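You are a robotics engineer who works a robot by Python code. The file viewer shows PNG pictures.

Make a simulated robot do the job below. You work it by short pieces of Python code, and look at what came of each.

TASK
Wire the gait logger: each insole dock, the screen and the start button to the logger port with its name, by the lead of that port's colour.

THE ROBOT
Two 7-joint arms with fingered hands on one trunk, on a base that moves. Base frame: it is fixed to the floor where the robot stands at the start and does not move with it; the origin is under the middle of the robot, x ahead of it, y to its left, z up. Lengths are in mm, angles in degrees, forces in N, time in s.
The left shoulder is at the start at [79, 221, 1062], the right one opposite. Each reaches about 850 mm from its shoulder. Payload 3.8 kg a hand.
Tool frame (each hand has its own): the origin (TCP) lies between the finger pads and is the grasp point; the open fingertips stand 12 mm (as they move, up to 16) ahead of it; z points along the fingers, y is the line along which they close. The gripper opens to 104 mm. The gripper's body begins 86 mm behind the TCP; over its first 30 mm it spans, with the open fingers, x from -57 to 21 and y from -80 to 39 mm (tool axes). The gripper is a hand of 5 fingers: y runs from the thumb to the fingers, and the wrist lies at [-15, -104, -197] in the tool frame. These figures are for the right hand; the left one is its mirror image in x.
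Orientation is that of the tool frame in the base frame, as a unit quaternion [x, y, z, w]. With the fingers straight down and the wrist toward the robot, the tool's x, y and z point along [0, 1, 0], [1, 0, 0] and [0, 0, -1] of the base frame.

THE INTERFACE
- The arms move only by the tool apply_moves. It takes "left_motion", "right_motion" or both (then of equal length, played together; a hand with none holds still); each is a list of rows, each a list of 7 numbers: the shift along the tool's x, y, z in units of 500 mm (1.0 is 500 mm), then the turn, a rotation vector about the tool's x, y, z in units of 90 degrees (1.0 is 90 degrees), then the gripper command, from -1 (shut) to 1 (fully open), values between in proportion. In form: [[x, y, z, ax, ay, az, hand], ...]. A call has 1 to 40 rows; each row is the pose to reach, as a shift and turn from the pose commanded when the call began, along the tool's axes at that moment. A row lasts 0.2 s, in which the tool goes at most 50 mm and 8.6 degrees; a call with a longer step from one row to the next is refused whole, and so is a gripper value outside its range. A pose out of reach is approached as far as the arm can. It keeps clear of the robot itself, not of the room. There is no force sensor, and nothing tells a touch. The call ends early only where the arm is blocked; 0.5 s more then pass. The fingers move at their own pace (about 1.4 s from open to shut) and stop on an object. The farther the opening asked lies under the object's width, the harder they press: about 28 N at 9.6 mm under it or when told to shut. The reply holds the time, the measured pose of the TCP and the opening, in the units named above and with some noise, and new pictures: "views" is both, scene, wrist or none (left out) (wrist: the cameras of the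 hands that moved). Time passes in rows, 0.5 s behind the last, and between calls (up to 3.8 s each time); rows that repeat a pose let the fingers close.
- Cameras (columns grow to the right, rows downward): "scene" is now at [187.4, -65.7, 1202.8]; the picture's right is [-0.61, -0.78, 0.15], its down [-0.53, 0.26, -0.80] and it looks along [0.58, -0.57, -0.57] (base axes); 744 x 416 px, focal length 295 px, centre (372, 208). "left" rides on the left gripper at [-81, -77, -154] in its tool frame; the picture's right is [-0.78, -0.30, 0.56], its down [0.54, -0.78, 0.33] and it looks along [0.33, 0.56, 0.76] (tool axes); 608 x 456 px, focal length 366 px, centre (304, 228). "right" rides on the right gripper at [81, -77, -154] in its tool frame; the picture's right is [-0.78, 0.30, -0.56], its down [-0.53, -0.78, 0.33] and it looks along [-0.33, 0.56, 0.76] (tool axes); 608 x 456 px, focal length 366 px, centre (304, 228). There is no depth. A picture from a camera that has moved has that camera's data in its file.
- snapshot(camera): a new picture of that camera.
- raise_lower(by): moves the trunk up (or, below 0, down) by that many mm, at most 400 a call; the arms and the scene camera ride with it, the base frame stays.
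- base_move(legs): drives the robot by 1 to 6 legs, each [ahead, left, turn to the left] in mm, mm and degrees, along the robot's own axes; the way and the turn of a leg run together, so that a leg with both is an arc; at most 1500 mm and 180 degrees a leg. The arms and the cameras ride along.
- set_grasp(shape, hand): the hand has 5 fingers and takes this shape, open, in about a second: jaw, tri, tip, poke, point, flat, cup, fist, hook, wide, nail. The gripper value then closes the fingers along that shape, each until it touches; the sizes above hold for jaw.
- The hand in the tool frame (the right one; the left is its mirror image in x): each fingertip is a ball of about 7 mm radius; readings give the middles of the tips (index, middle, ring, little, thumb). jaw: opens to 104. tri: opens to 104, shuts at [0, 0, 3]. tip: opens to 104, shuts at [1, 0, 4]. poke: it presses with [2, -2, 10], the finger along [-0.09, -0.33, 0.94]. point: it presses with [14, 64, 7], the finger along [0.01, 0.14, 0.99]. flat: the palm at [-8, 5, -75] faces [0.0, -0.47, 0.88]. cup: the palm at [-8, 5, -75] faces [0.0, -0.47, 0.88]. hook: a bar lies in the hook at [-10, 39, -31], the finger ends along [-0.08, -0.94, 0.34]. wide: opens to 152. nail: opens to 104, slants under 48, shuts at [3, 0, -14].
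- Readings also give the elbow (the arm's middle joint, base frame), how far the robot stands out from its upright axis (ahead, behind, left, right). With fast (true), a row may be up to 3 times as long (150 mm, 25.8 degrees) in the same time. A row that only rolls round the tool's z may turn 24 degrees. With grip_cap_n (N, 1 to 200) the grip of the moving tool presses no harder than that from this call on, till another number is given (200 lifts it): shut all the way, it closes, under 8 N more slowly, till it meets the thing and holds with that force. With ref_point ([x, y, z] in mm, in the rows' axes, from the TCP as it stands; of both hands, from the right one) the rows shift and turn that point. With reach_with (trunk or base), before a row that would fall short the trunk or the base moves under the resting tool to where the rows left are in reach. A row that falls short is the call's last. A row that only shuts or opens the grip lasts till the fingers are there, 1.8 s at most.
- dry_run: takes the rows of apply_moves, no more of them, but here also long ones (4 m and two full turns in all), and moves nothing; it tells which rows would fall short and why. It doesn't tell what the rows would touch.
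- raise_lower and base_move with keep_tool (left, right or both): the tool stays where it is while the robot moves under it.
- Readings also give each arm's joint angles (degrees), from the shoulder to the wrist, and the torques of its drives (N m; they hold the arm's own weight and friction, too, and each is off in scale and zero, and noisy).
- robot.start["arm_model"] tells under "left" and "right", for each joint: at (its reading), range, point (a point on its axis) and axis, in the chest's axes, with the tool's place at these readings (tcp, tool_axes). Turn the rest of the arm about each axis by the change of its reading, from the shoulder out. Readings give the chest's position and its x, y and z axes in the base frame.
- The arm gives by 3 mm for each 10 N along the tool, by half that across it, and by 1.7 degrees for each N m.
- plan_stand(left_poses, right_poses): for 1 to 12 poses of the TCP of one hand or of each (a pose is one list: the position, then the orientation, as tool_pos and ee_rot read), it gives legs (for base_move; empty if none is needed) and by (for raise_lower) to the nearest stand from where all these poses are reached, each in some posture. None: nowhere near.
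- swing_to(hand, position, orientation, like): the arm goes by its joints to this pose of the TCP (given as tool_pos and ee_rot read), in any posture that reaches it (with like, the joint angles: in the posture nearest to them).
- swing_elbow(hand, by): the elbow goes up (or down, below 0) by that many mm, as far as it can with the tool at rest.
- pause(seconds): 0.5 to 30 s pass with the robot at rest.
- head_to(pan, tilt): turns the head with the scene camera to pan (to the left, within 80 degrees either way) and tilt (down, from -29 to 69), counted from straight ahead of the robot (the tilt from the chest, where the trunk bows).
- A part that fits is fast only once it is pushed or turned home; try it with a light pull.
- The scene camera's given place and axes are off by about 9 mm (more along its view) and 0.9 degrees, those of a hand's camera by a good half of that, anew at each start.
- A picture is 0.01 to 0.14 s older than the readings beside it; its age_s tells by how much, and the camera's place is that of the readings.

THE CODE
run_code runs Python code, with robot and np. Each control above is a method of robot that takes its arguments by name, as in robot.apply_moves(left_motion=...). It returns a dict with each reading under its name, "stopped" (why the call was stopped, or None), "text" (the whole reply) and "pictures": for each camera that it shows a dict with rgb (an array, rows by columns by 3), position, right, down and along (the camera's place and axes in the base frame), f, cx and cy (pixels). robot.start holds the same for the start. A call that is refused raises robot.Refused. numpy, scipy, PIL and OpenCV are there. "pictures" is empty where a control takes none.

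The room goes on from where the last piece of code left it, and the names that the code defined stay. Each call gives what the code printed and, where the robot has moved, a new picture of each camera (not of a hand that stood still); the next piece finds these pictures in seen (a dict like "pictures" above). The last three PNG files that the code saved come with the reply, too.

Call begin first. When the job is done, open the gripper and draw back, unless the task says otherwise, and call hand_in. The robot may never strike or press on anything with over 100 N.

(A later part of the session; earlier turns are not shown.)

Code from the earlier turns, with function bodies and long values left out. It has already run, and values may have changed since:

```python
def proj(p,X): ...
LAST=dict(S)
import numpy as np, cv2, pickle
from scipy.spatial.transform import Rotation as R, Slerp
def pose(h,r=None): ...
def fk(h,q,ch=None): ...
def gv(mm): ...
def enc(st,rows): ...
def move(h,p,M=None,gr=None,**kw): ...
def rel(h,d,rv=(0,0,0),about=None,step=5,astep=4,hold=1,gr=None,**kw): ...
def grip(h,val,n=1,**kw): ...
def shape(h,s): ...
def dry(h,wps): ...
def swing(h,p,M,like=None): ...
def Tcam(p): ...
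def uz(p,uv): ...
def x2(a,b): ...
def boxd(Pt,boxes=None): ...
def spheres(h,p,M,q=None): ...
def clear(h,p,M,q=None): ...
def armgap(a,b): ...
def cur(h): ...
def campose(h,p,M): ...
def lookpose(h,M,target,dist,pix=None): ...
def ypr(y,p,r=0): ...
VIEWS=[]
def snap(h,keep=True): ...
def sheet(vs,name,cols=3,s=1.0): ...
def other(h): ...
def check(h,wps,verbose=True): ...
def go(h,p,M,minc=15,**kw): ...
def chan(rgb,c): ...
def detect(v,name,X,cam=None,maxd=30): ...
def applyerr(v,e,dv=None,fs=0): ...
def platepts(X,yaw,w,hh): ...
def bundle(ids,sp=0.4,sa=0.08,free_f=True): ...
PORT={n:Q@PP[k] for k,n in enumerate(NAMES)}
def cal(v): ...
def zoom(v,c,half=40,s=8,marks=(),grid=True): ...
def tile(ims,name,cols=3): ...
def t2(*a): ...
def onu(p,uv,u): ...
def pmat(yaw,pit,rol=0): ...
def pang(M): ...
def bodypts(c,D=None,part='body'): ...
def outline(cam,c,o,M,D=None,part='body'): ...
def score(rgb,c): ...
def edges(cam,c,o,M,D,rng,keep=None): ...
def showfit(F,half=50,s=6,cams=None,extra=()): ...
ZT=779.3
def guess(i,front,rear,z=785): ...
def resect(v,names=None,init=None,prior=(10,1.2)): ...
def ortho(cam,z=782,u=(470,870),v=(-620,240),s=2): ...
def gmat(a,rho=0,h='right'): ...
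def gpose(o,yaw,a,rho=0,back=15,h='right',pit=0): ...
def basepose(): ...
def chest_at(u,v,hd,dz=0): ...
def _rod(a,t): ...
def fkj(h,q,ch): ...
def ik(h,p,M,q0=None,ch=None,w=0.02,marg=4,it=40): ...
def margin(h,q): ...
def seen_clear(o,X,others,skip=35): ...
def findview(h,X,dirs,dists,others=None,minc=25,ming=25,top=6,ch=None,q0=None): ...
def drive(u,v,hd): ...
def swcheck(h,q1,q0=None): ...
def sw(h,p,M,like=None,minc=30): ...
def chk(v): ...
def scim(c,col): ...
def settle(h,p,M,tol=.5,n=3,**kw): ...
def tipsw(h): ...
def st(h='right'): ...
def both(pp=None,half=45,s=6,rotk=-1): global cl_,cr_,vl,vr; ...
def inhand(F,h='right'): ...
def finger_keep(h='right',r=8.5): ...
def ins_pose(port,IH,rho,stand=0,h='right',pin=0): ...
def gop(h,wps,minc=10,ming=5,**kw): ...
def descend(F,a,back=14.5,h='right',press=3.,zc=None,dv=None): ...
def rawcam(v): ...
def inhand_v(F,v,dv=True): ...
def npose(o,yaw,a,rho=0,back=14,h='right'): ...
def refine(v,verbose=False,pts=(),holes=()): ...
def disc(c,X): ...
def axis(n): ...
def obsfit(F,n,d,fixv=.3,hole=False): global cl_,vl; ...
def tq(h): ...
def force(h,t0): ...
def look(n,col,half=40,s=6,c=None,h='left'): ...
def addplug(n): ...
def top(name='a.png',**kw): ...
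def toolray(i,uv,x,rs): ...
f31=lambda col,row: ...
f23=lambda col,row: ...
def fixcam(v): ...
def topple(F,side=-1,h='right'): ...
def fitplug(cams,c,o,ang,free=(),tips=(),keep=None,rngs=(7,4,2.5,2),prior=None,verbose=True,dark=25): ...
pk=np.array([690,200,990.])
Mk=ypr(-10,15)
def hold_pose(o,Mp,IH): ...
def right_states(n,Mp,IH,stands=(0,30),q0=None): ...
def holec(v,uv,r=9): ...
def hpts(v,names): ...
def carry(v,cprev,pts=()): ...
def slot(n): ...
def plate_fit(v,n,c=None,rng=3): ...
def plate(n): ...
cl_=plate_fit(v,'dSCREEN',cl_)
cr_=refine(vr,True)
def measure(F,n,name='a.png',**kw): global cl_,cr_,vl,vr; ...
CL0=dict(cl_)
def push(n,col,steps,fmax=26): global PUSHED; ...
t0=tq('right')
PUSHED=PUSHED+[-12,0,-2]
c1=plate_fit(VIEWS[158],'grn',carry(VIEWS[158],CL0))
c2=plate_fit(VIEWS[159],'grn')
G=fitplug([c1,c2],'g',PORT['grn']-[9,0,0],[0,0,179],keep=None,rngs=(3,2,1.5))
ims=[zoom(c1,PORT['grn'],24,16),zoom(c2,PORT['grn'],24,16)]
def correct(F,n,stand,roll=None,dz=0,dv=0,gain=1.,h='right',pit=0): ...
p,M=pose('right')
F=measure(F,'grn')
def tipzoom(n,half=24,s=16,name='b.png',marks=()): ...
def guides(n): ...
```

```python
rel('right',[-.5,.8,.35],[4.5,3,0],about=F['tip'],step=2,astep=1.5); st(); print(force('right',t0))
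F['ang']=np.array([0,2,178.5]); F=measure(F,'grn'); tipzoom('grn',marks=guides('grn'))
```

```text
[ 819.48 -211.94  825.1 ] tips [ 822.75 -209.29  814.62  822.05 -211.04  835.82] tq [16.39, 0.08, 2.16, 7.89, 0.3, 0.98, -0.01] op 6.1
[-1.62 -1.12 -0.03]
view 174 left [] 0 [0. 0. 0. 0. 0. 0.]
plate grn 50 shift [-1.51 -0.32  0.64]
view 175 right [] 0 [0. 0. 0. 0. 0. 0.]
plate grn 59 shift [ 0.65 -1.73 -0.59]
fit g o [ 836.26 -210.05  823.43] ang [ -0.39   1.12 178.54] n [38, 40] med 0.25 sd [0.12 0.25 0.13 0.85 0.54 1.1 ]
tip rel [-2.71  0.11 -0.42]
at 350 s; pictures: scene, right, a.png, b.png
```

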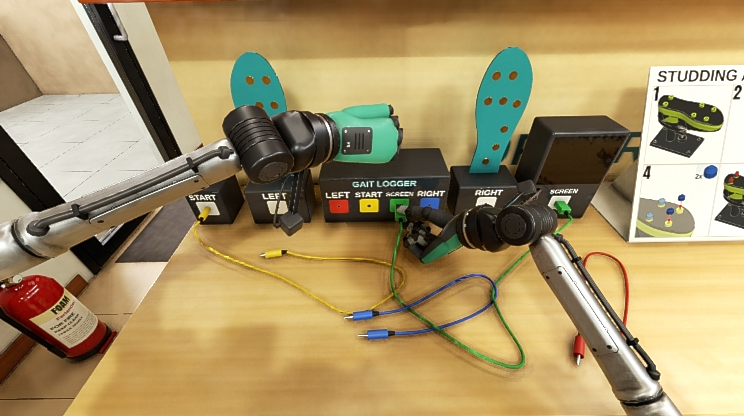

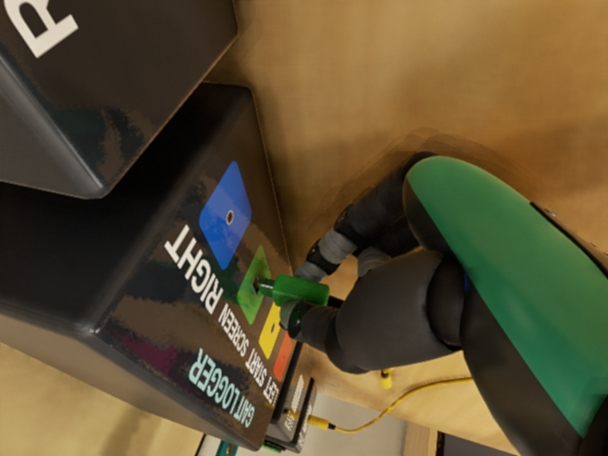

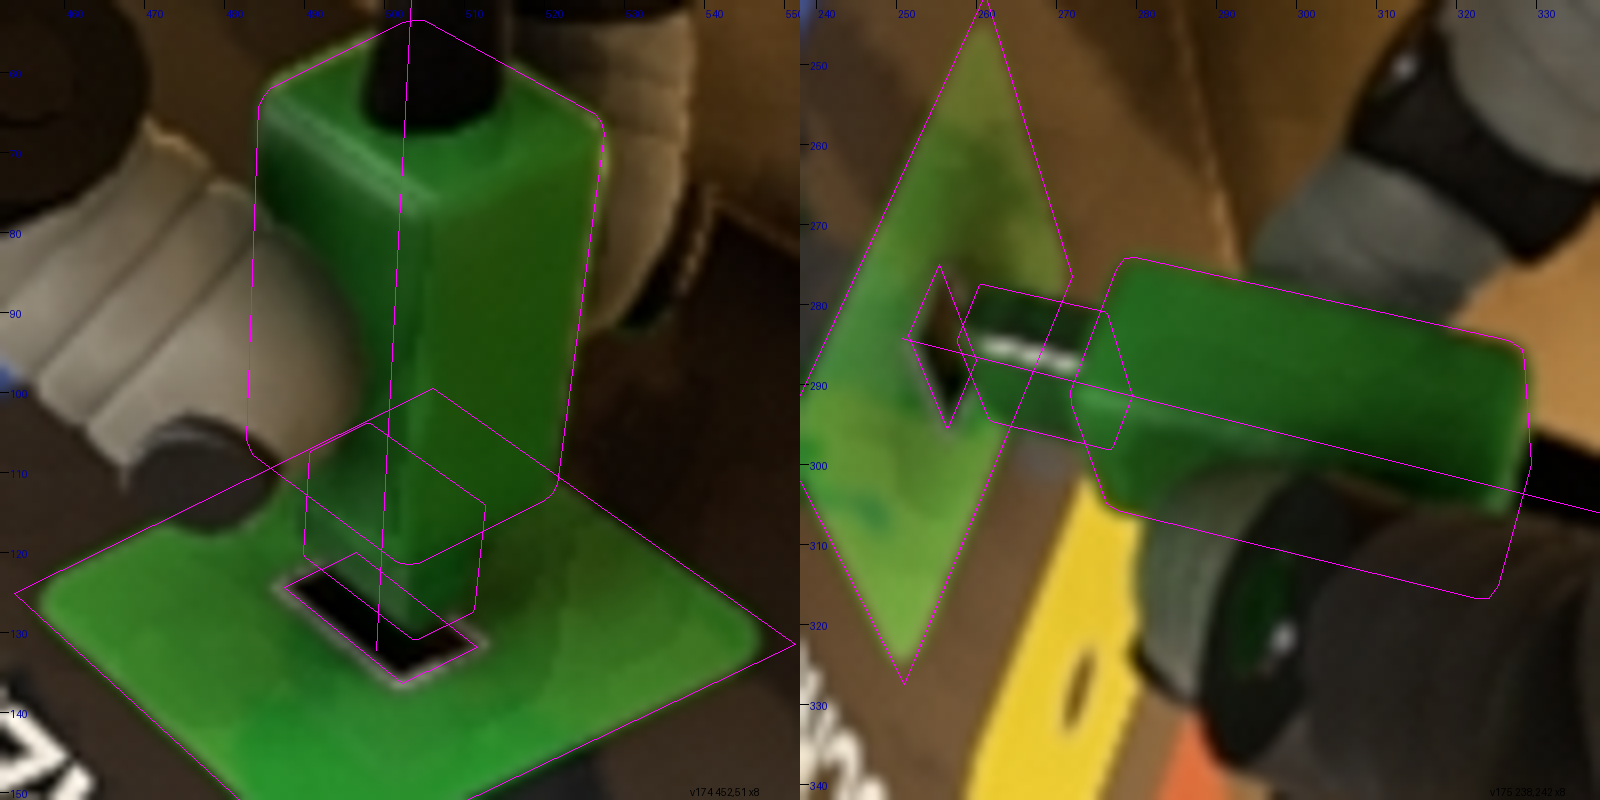

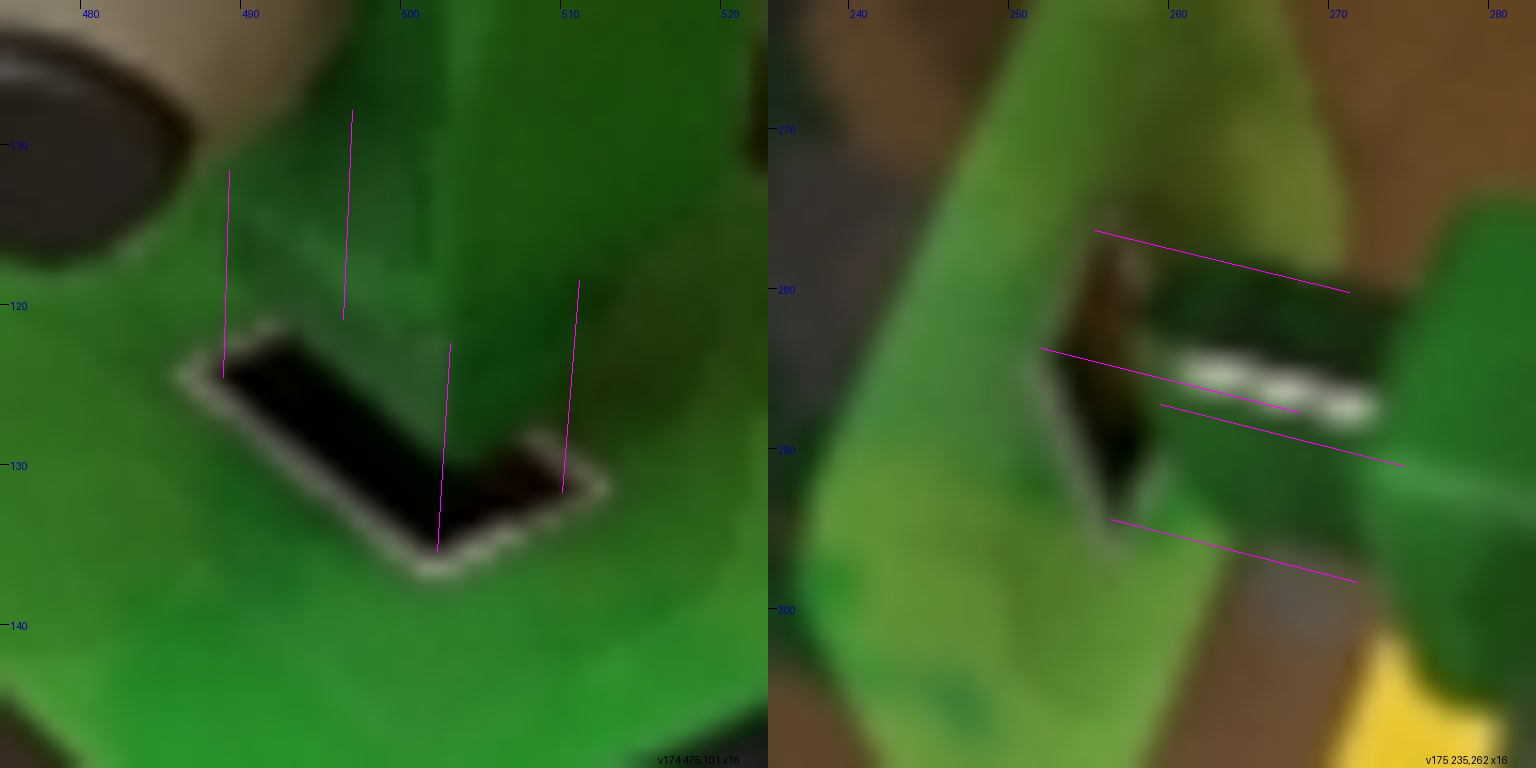

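```python
CL0=dict(cl_); rel('right',[.5,.6,0],step=2); t0=tq('right'); PUSHED=np.zeros(3)
push('grn','g',[[2.5,0,0],[1.5,0,0],[2,0,.2]],fmax=7)
```

```text
[2.5, 0, 0] [ 823.05 -211.54  825.3 ] F [-0.05 -0.79  0.02] 6.1
plate grn 47 shift [-0.63  0.29  0.5 ]
[1.5, 0, 0] [ 823.57 -210.61  824.8 ] F [ 1.1  -0.11  0.37] 6.3
plate grn 46 shift [-0.63  0.21  0.5 ]
[2, 0, 0.2] [ 823.01 -211.13  824.4 ] F [4.58 0.4  0.16] 6.2
plate grn 46 shift [-0.76  0.13  0.58]
at 353 s; pictures: scene, right, a.png
```

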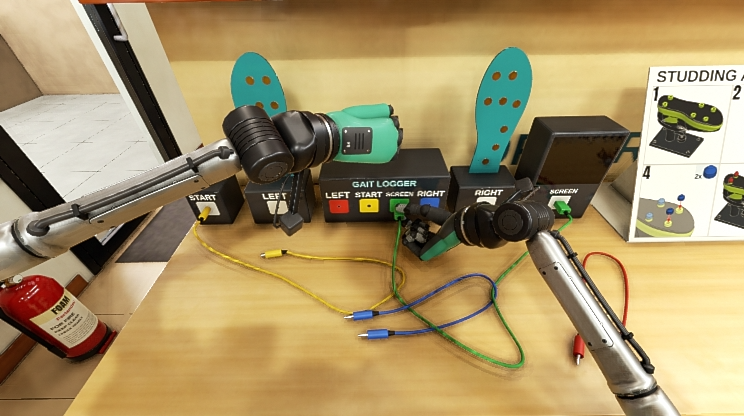

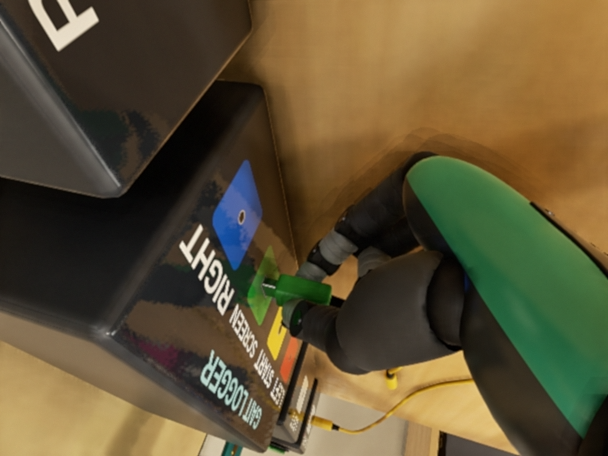

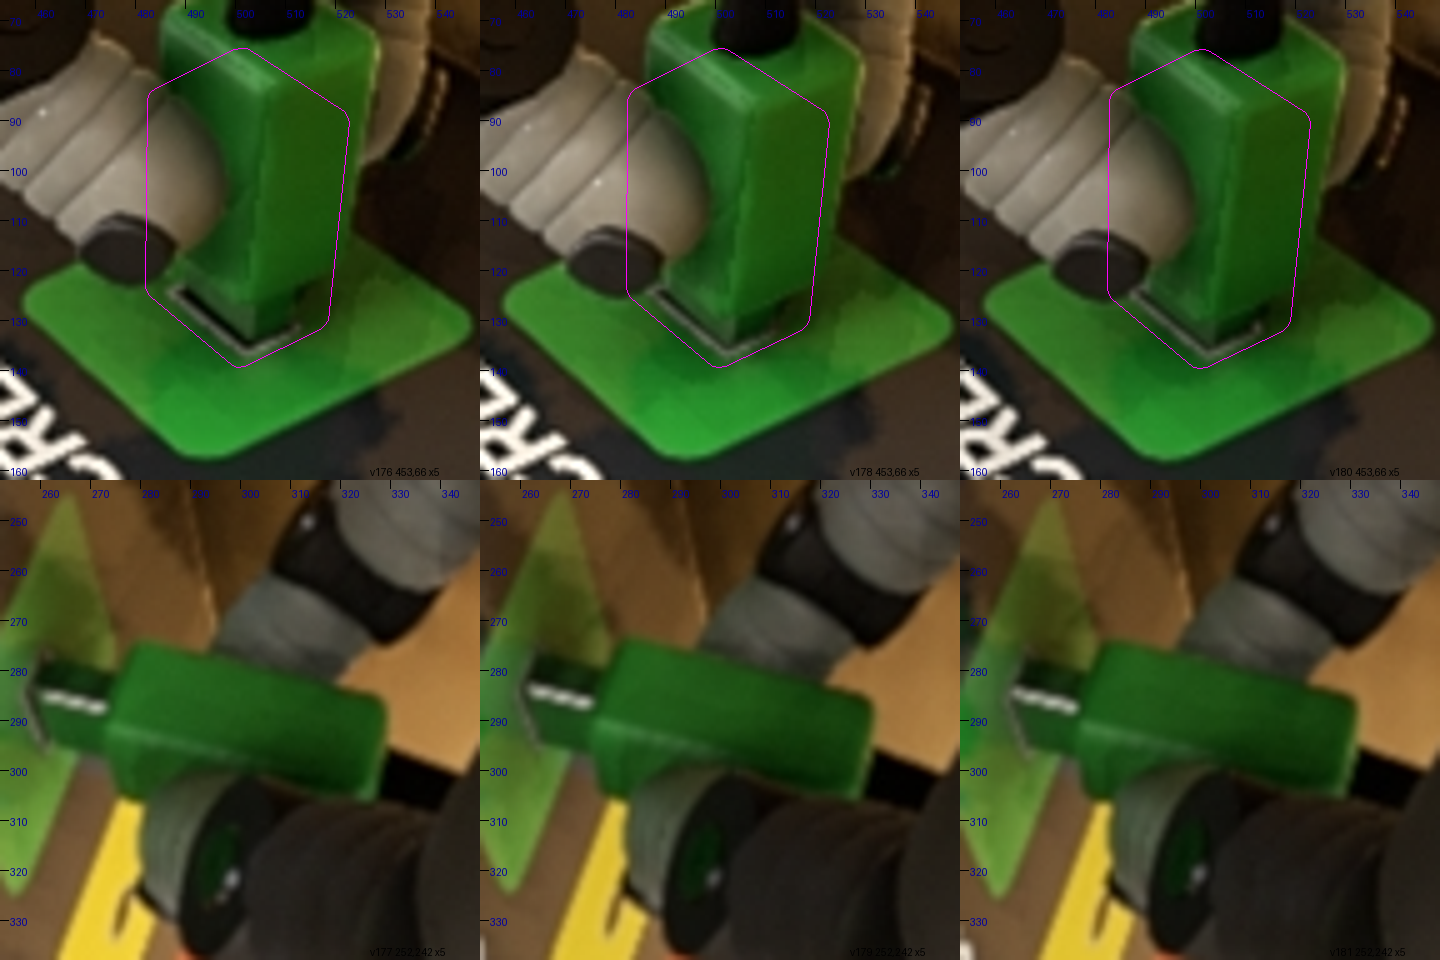

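```python
push('grn','g',[[2,0,.5],[2,0,.5]],fmax=12)
```

```text
[2, 0, 0.5] [ 826.13 -210.03  825.  ] F [7.06 0.75 1.27] 5.8
plate grn 45 shift [-0.77  0.06  0.66]
[2, 0, 0.5] [ 826.86 -210.31  825.4 ] F [7.7  0.17 2.63] 5.8
plate grn 44 shift [-0.74 -0.09  0.7 ]
at 355 s; pictures: scene, right, a.png
```

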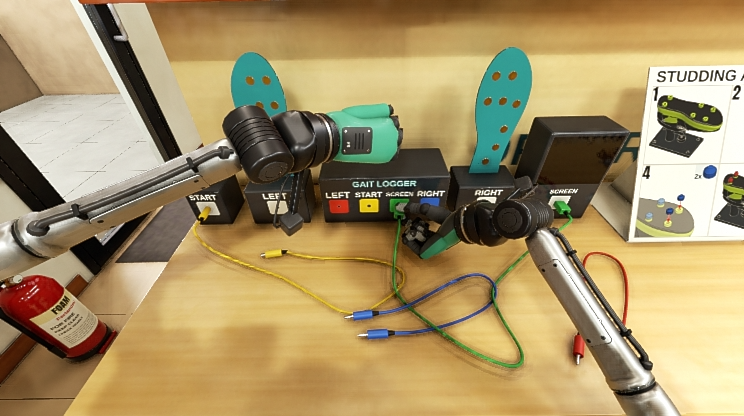

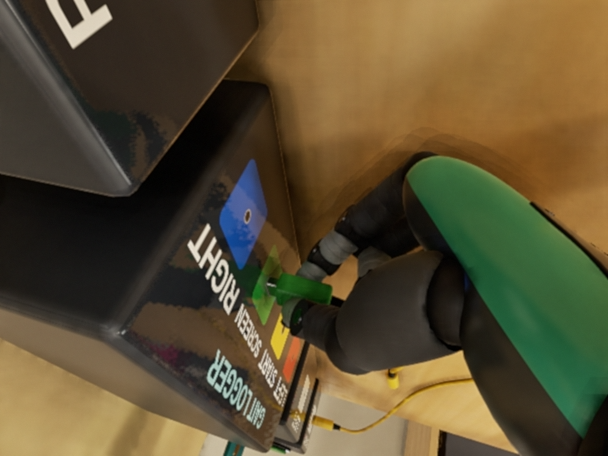

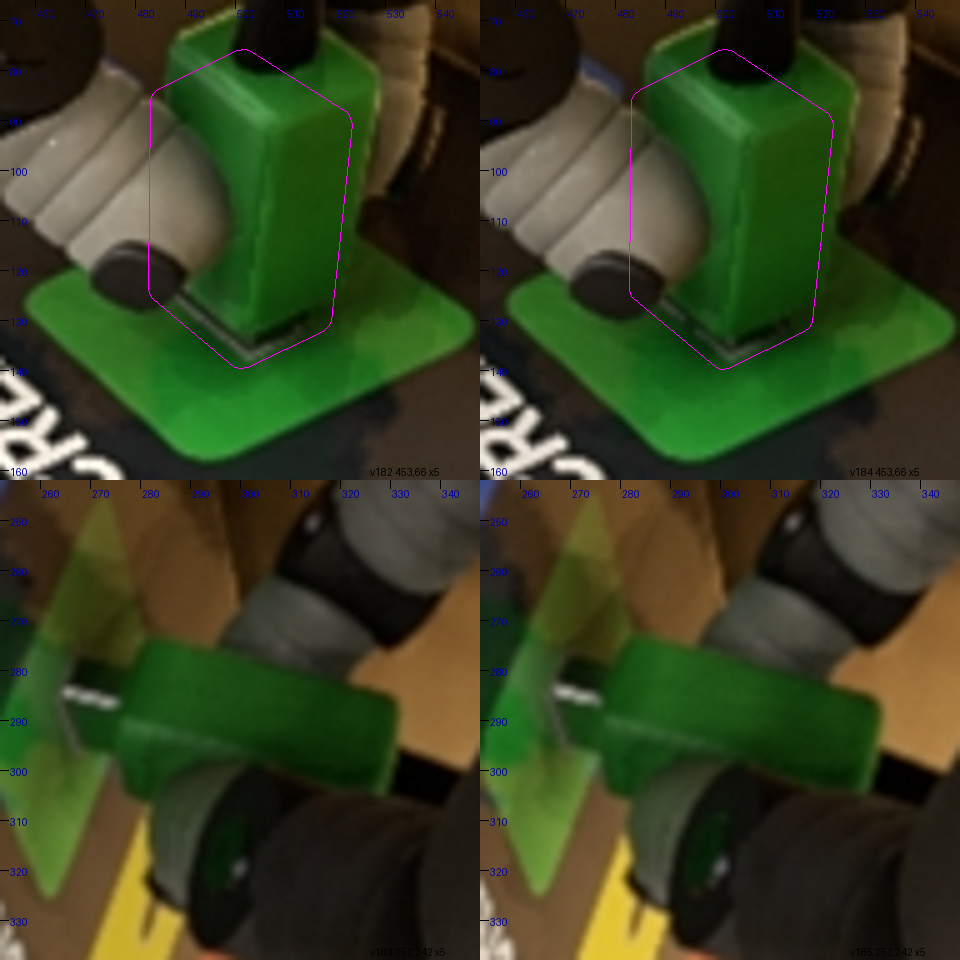

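```python
push('grn','g',[[2.5,-.7,.7],[2.5,-.6,.6],[2.5,-.3,.5],[2.5,0,.4]],fmax=21)
```

```text
[2.5, -0.7, 0.7] [ 827.38 -211.5   826.4 ] F [11.63  0.52  3.3 ] 5.8
plate grn 43 shift [-0.76 -0.06  0.75]
[2.5, -0.6, 0.6] [ 831.2  -210.58  826.4 ] F [11.28  1.51  3.34] 5.8
plate grn 38 shift [-0.42 -0.1   0.58]
[2.5, -0.3, 0.5] [ 831.78 -211.33  825.4 ] F [16.53  2.53  2.89] 5.8
plate grn 39 shift [-0.73 -0.55  0.83]
[2.5, 0, 0.4] [ 832.38 -211.54  825.6 ] F [20.55  2.97  3.92] 5.8
plate grn 39 shift [-0.73 -0.59  0.85]
at 358 s; pictures: scene, right, a.png
```

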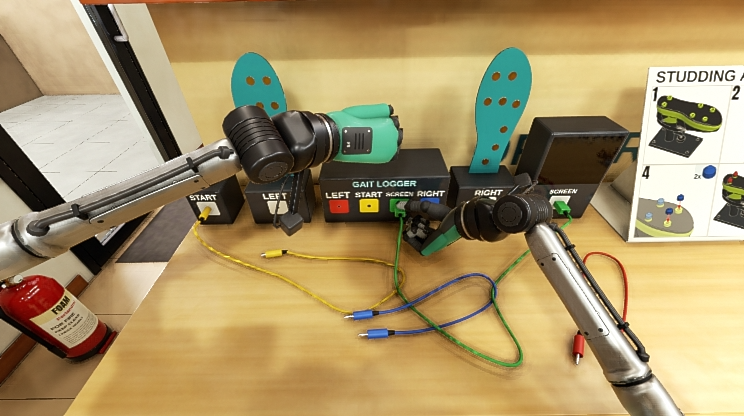

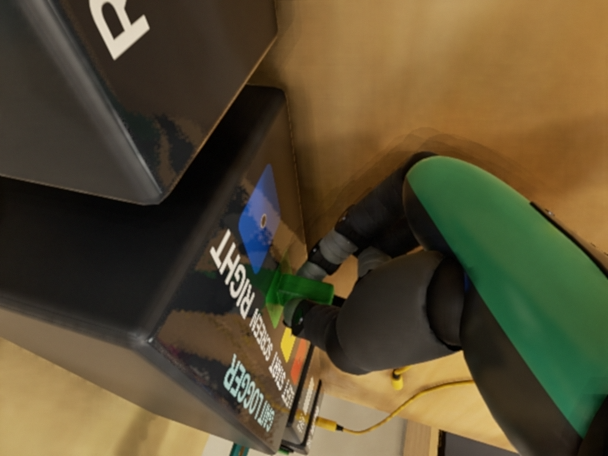

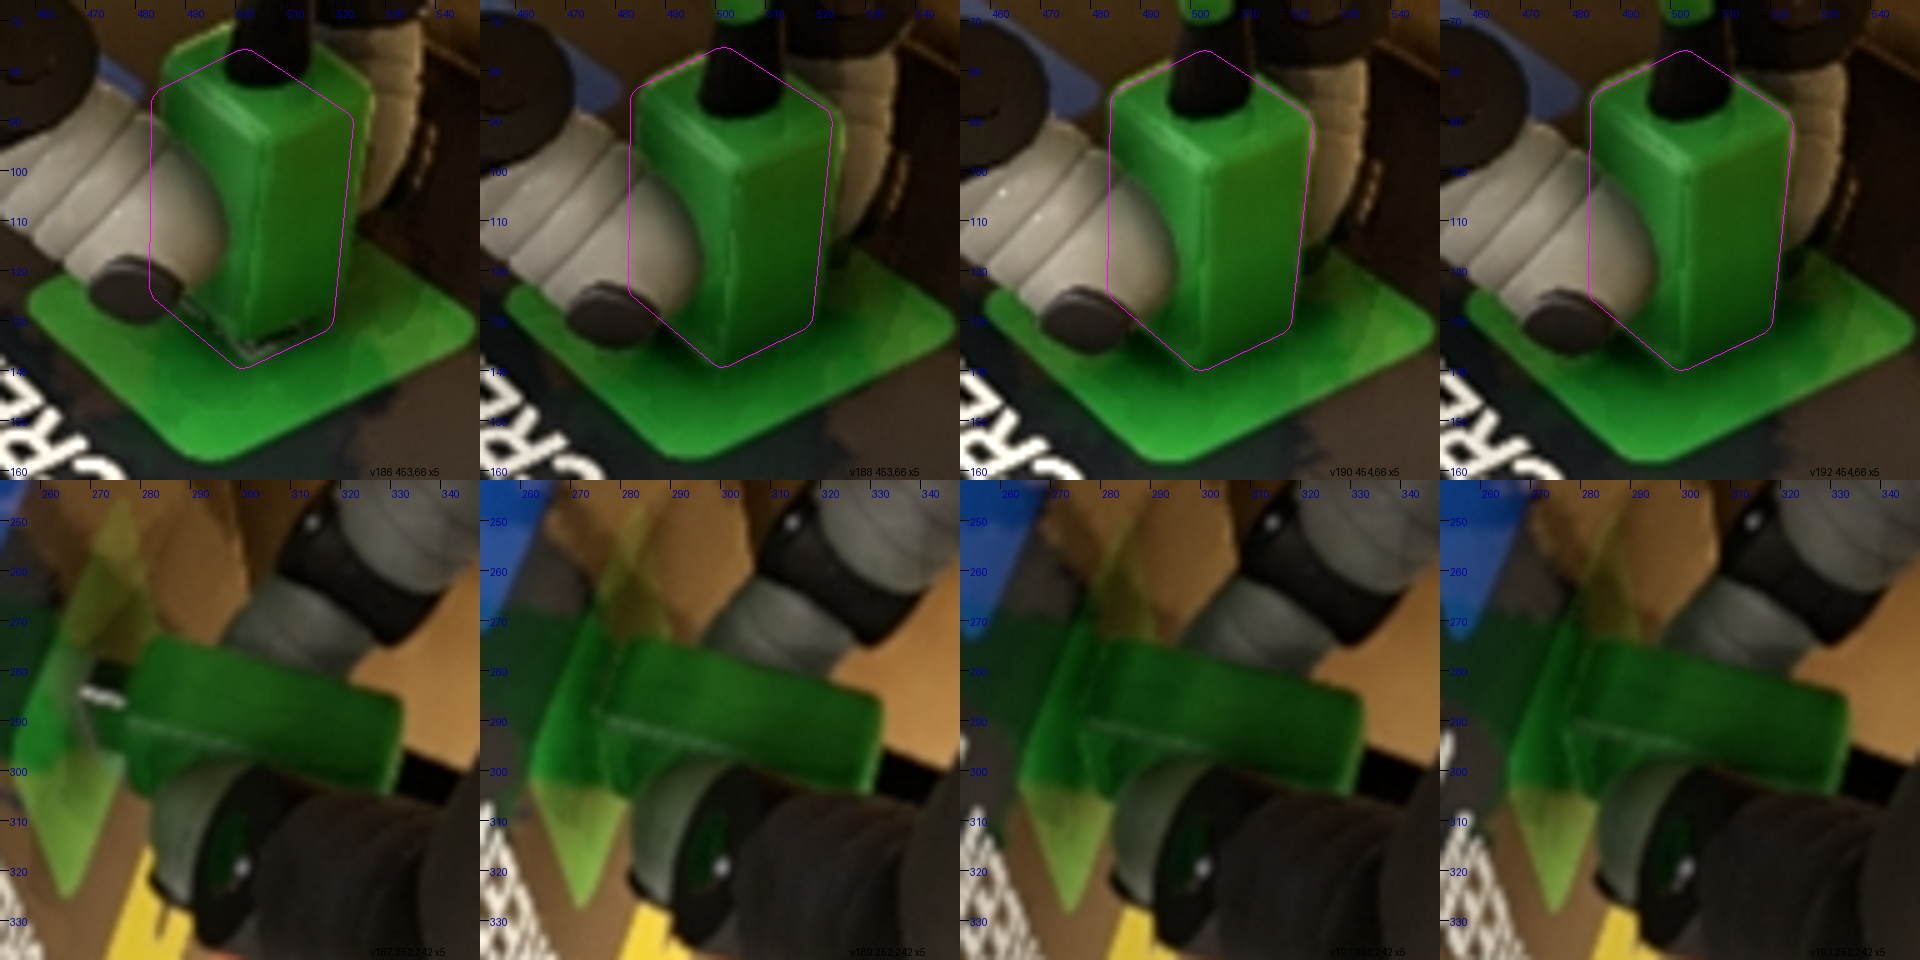

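```python
print(force('right',t0))
rel('right',[-8.5,1,-3])
print(force('right',t0))
st()
import inspect
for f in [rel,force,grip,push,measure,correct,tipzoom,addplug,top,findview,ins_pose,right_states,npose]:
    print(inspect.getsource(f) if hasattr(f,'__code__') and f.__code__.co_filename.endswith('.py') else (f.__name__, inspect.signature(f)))
```

```text
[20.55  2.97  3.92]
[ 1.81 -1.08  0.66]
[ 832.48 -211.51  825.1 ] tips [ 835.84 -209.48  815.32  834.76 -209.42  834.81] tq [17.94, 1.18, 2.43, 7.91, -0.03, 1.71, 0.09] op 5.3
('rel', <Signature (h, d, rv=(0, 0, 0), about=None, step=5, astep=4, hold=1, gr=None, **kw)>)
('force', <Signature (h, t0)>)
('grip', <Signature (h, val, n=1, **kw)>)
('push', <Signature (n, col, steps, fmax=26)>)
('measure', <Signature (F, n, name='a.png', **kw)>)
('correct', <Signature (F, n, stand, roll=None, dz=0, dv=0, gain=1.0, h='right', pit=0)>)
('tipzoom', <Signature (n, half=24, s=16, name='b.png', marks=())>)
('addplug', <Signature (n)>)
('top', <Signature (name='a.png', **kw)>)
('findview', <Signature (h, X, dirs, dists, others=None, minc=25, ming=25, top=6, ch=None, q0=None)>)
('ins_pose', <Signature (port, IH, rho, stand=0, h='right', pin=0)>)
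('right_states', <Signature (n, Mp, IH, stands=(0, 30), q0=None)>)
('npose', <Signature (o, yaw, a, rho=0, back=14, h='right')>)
at 358 s; pictures: scene, right
```

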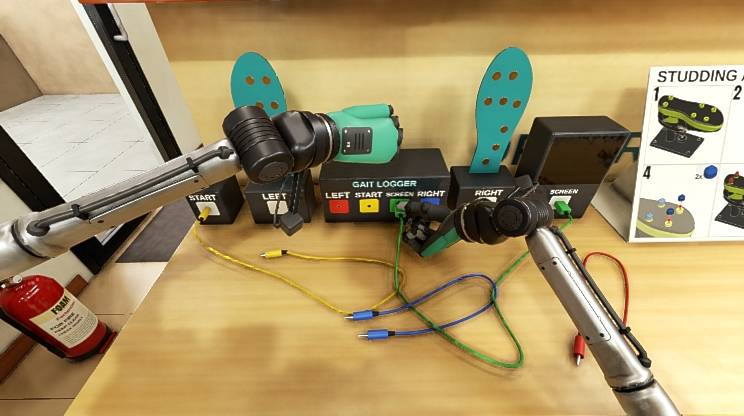

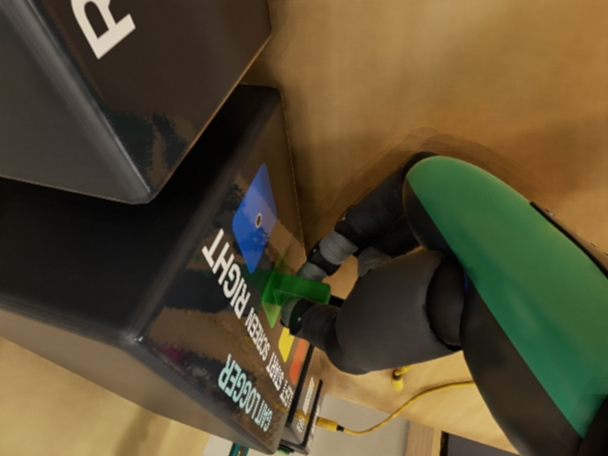

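```python
rel('right',[-2.5,0,0]); print(force('right',t0))
tipzoom('grn',name='a.png')
rel('right',[3,0,0]); print(force('right',t0))
tipzoom('grn',name='b.png')
```

```text
[-4.58 -0.72  0.24]
[1.98 0.22 0.99]
at 360 s; pictures: scene, a.png, b.png
```

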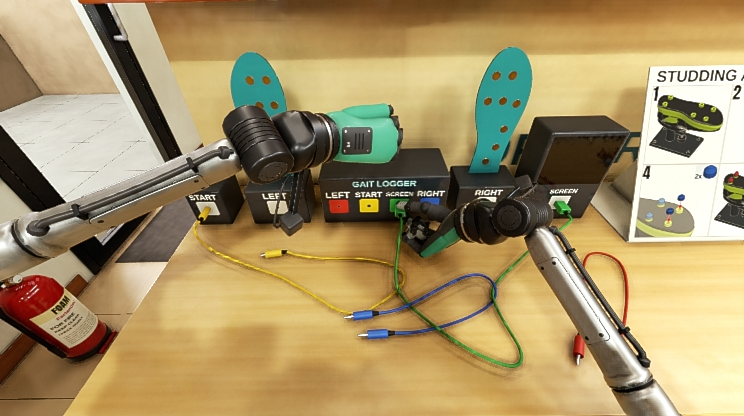

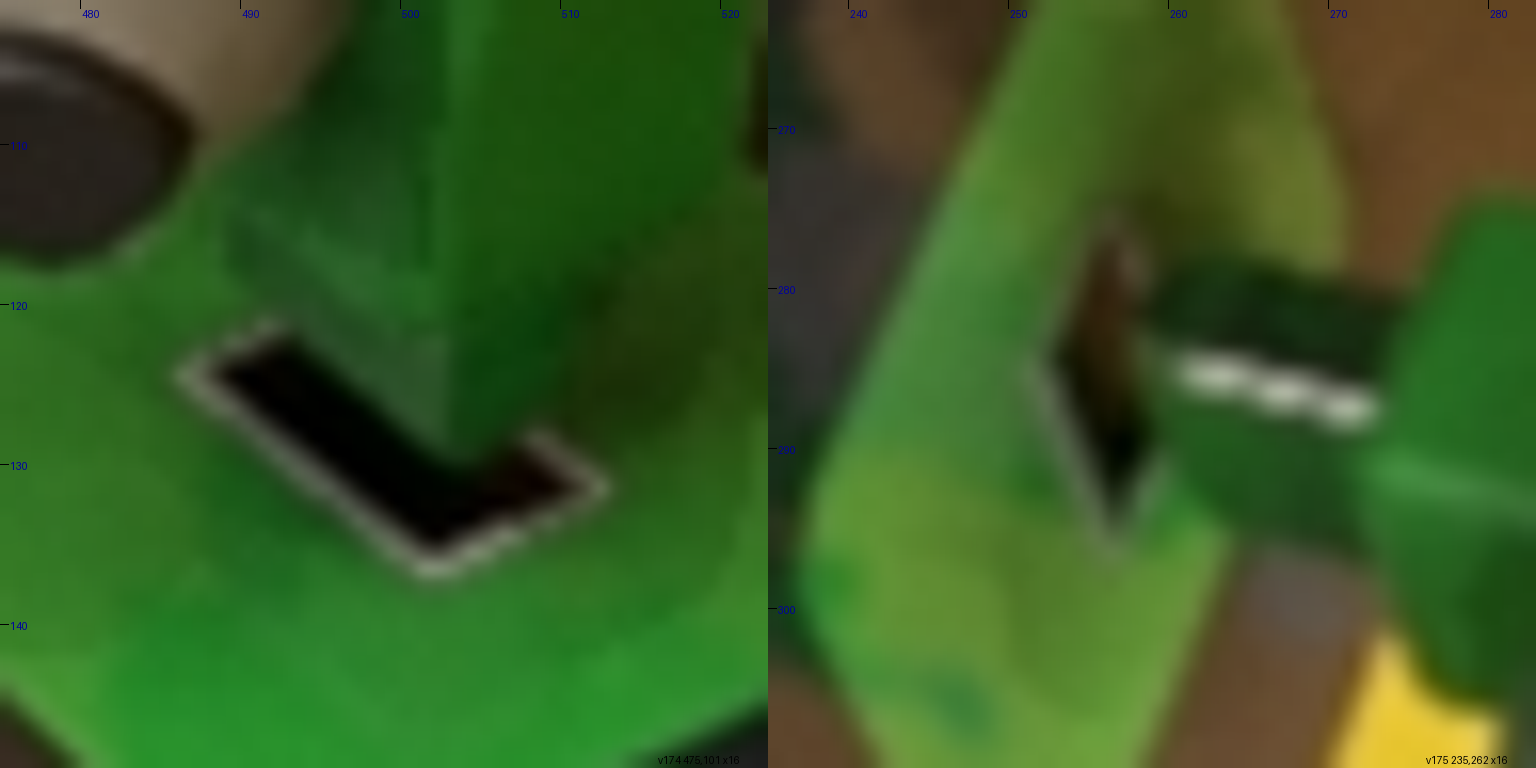

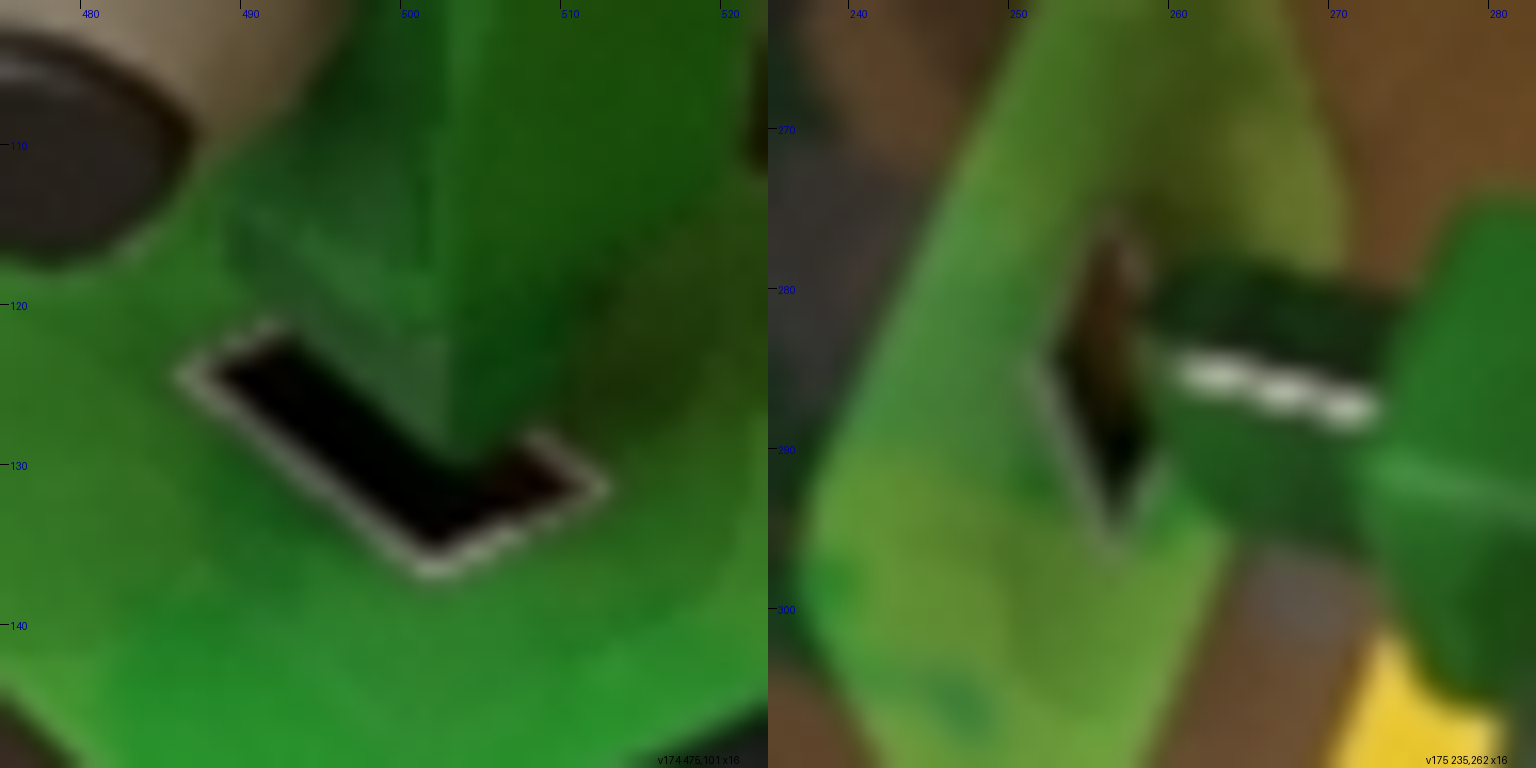

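```python
vl=snap('left'); vr=snap('right')
print(type(vl), vl if not isinstance(vl,dict) else vl.keys())
try:
    cl=cal(vl); cr=cal(vr)
    print(type(cl), cl.keys())
except Exception as ex: print(ex)
ims=[zoom(vl,proj(cal(vl),PORT['grn']),half=60,s=6),zoom(vr,proj(cal(vr),PORT['grn']),half=60,s=6)]
tile(ims,'a.png',cols=2)
```

```text
<class 'dict'> dict_keys(['position', 'right', 'down', 'along', 'f', 'cx', 'cy', 'age_s', 'rgb', 'cam', 'state', 'id'])
<class 'dict'> dict_keys(['position', 'right', 'down', 'along', 'f', 'cx', 'cy', 'rgb', 'cam', 'id'])
at 360 s; pictures: a.png
```

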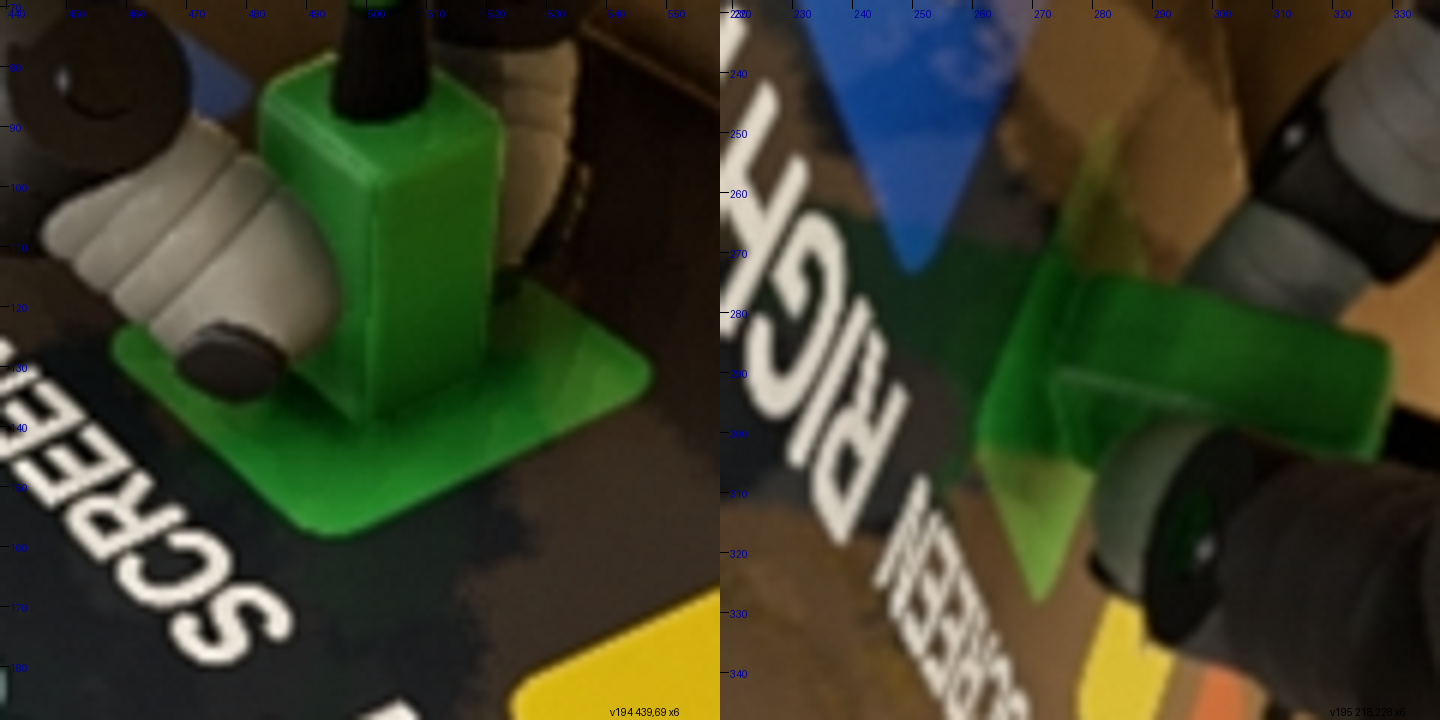

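```python
grip('right',gv(19),n=2)
st()
rel('right',[-14,-22,1])
rel('right',[-45,-15,35],step=15)
addplug('grn')
st()
print(cur('left'),cur('right'))
vl=snap('left')
tile([zoom(vl,proj(cal(vl),PORT['grn']),half=70,s=6)],'a.png',cols=1)
```

```text
[ 832.93 -210.4   826.1 ] tips [ 835.18 -206.95  810.72  834.91 -207.86  842.52] tq [17.08, 0.94, 1.71, 8.09, 0.23, 0.99, -0.04] op 18.0
[ 772.58 -249.2   861.8 ] tips [ 774.84 -245.77  846.42  774.54 -246.63  878.21] tq [14.84, 2.43, 1.9, 6.8, 0.26, 1.1, -0.07] op 18.0
('left', array([ 851.73, -169.77,  964.4 ]), array([[ 0.28, -0.15,  0.95],
       [-0.07, -0.99, -0.14],
       [ 0.96, -0.03, -0.29]]), [84.8, 38.7, -71.0, 101.6, 47.9, -26.9, -51.7]) ('right', array([ 772.58, -249.2 ,  861.8 ]), array([[ 0.76,  0.01,  0.65],
       [-0.65,  0.  ,  0.76],
       [ 0.01, -1.  ,  0.  ]]), [29.7, 24.1, -12.2, 114.4, 52.4, -72.8, 157.4])
at 364 s; pictures: scene, right, a.png
```

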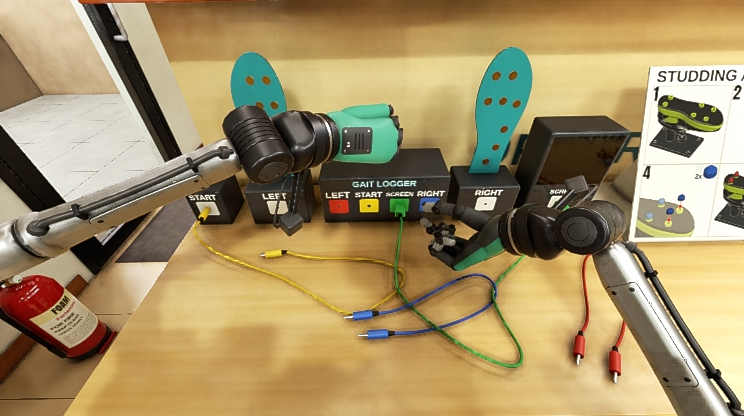

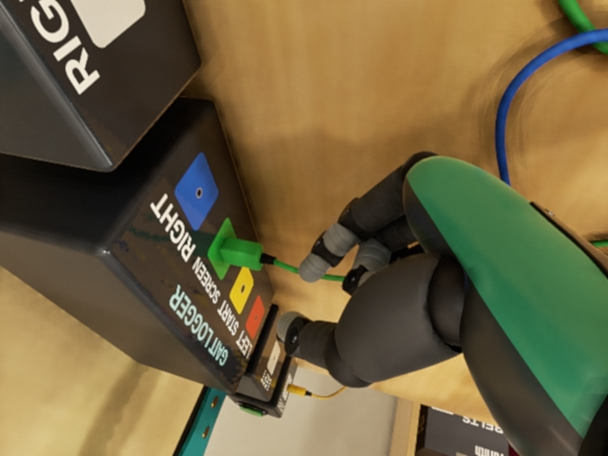

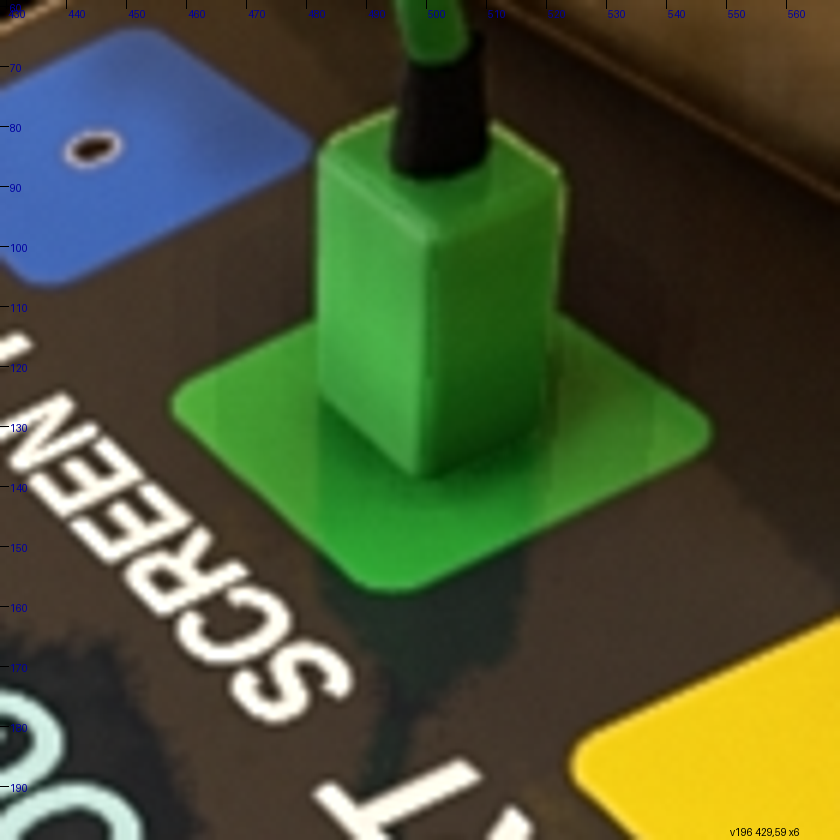

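```python
_,pl,Ml,ql=cur('left')
print(gop('left',[(pl+[-90,90,20],Ml),(np.array(pk,float),Mk)]) is not None)
_,p,M,q=cur('right')
gop('right',[(p+[-50,-120,100],M)])
top()
print(cur('left'),cur('right'))
```

```text
check left clear (76.6, 1) gap 116.2 ikerr 0.1 [75, 101, -48, 124, 86, -49, 21]
True
check right clear (60.9, 4) gap 472.7 ikerr 0.0 [28, 35, 11, 123, 73, -89, 156]
('left', array([690.08, 201.01, 989.  ]), array([[ 0.17,  0.95,  0.25],
       [ 0.98, -0.17, -0.05],
       [-0.  ,  0.26, -0.97]]), [77.0, 101.1, -49.3, 123.5, 86.3, -49.3, 20.3]) ('right', array([ 723.04, -368.25,  959.4 ]), array([[ 0.76,  0.  ,  0.65],
       [-0.65, -0.  ,  0.76],
       [ 0.  , -1.  ,  0.  ]]), [27.4, 36.6, 10.8, 123.0, 74.0, -87.2, 157.1])
at 370 s; pictures: scene, right, left, a.png
```

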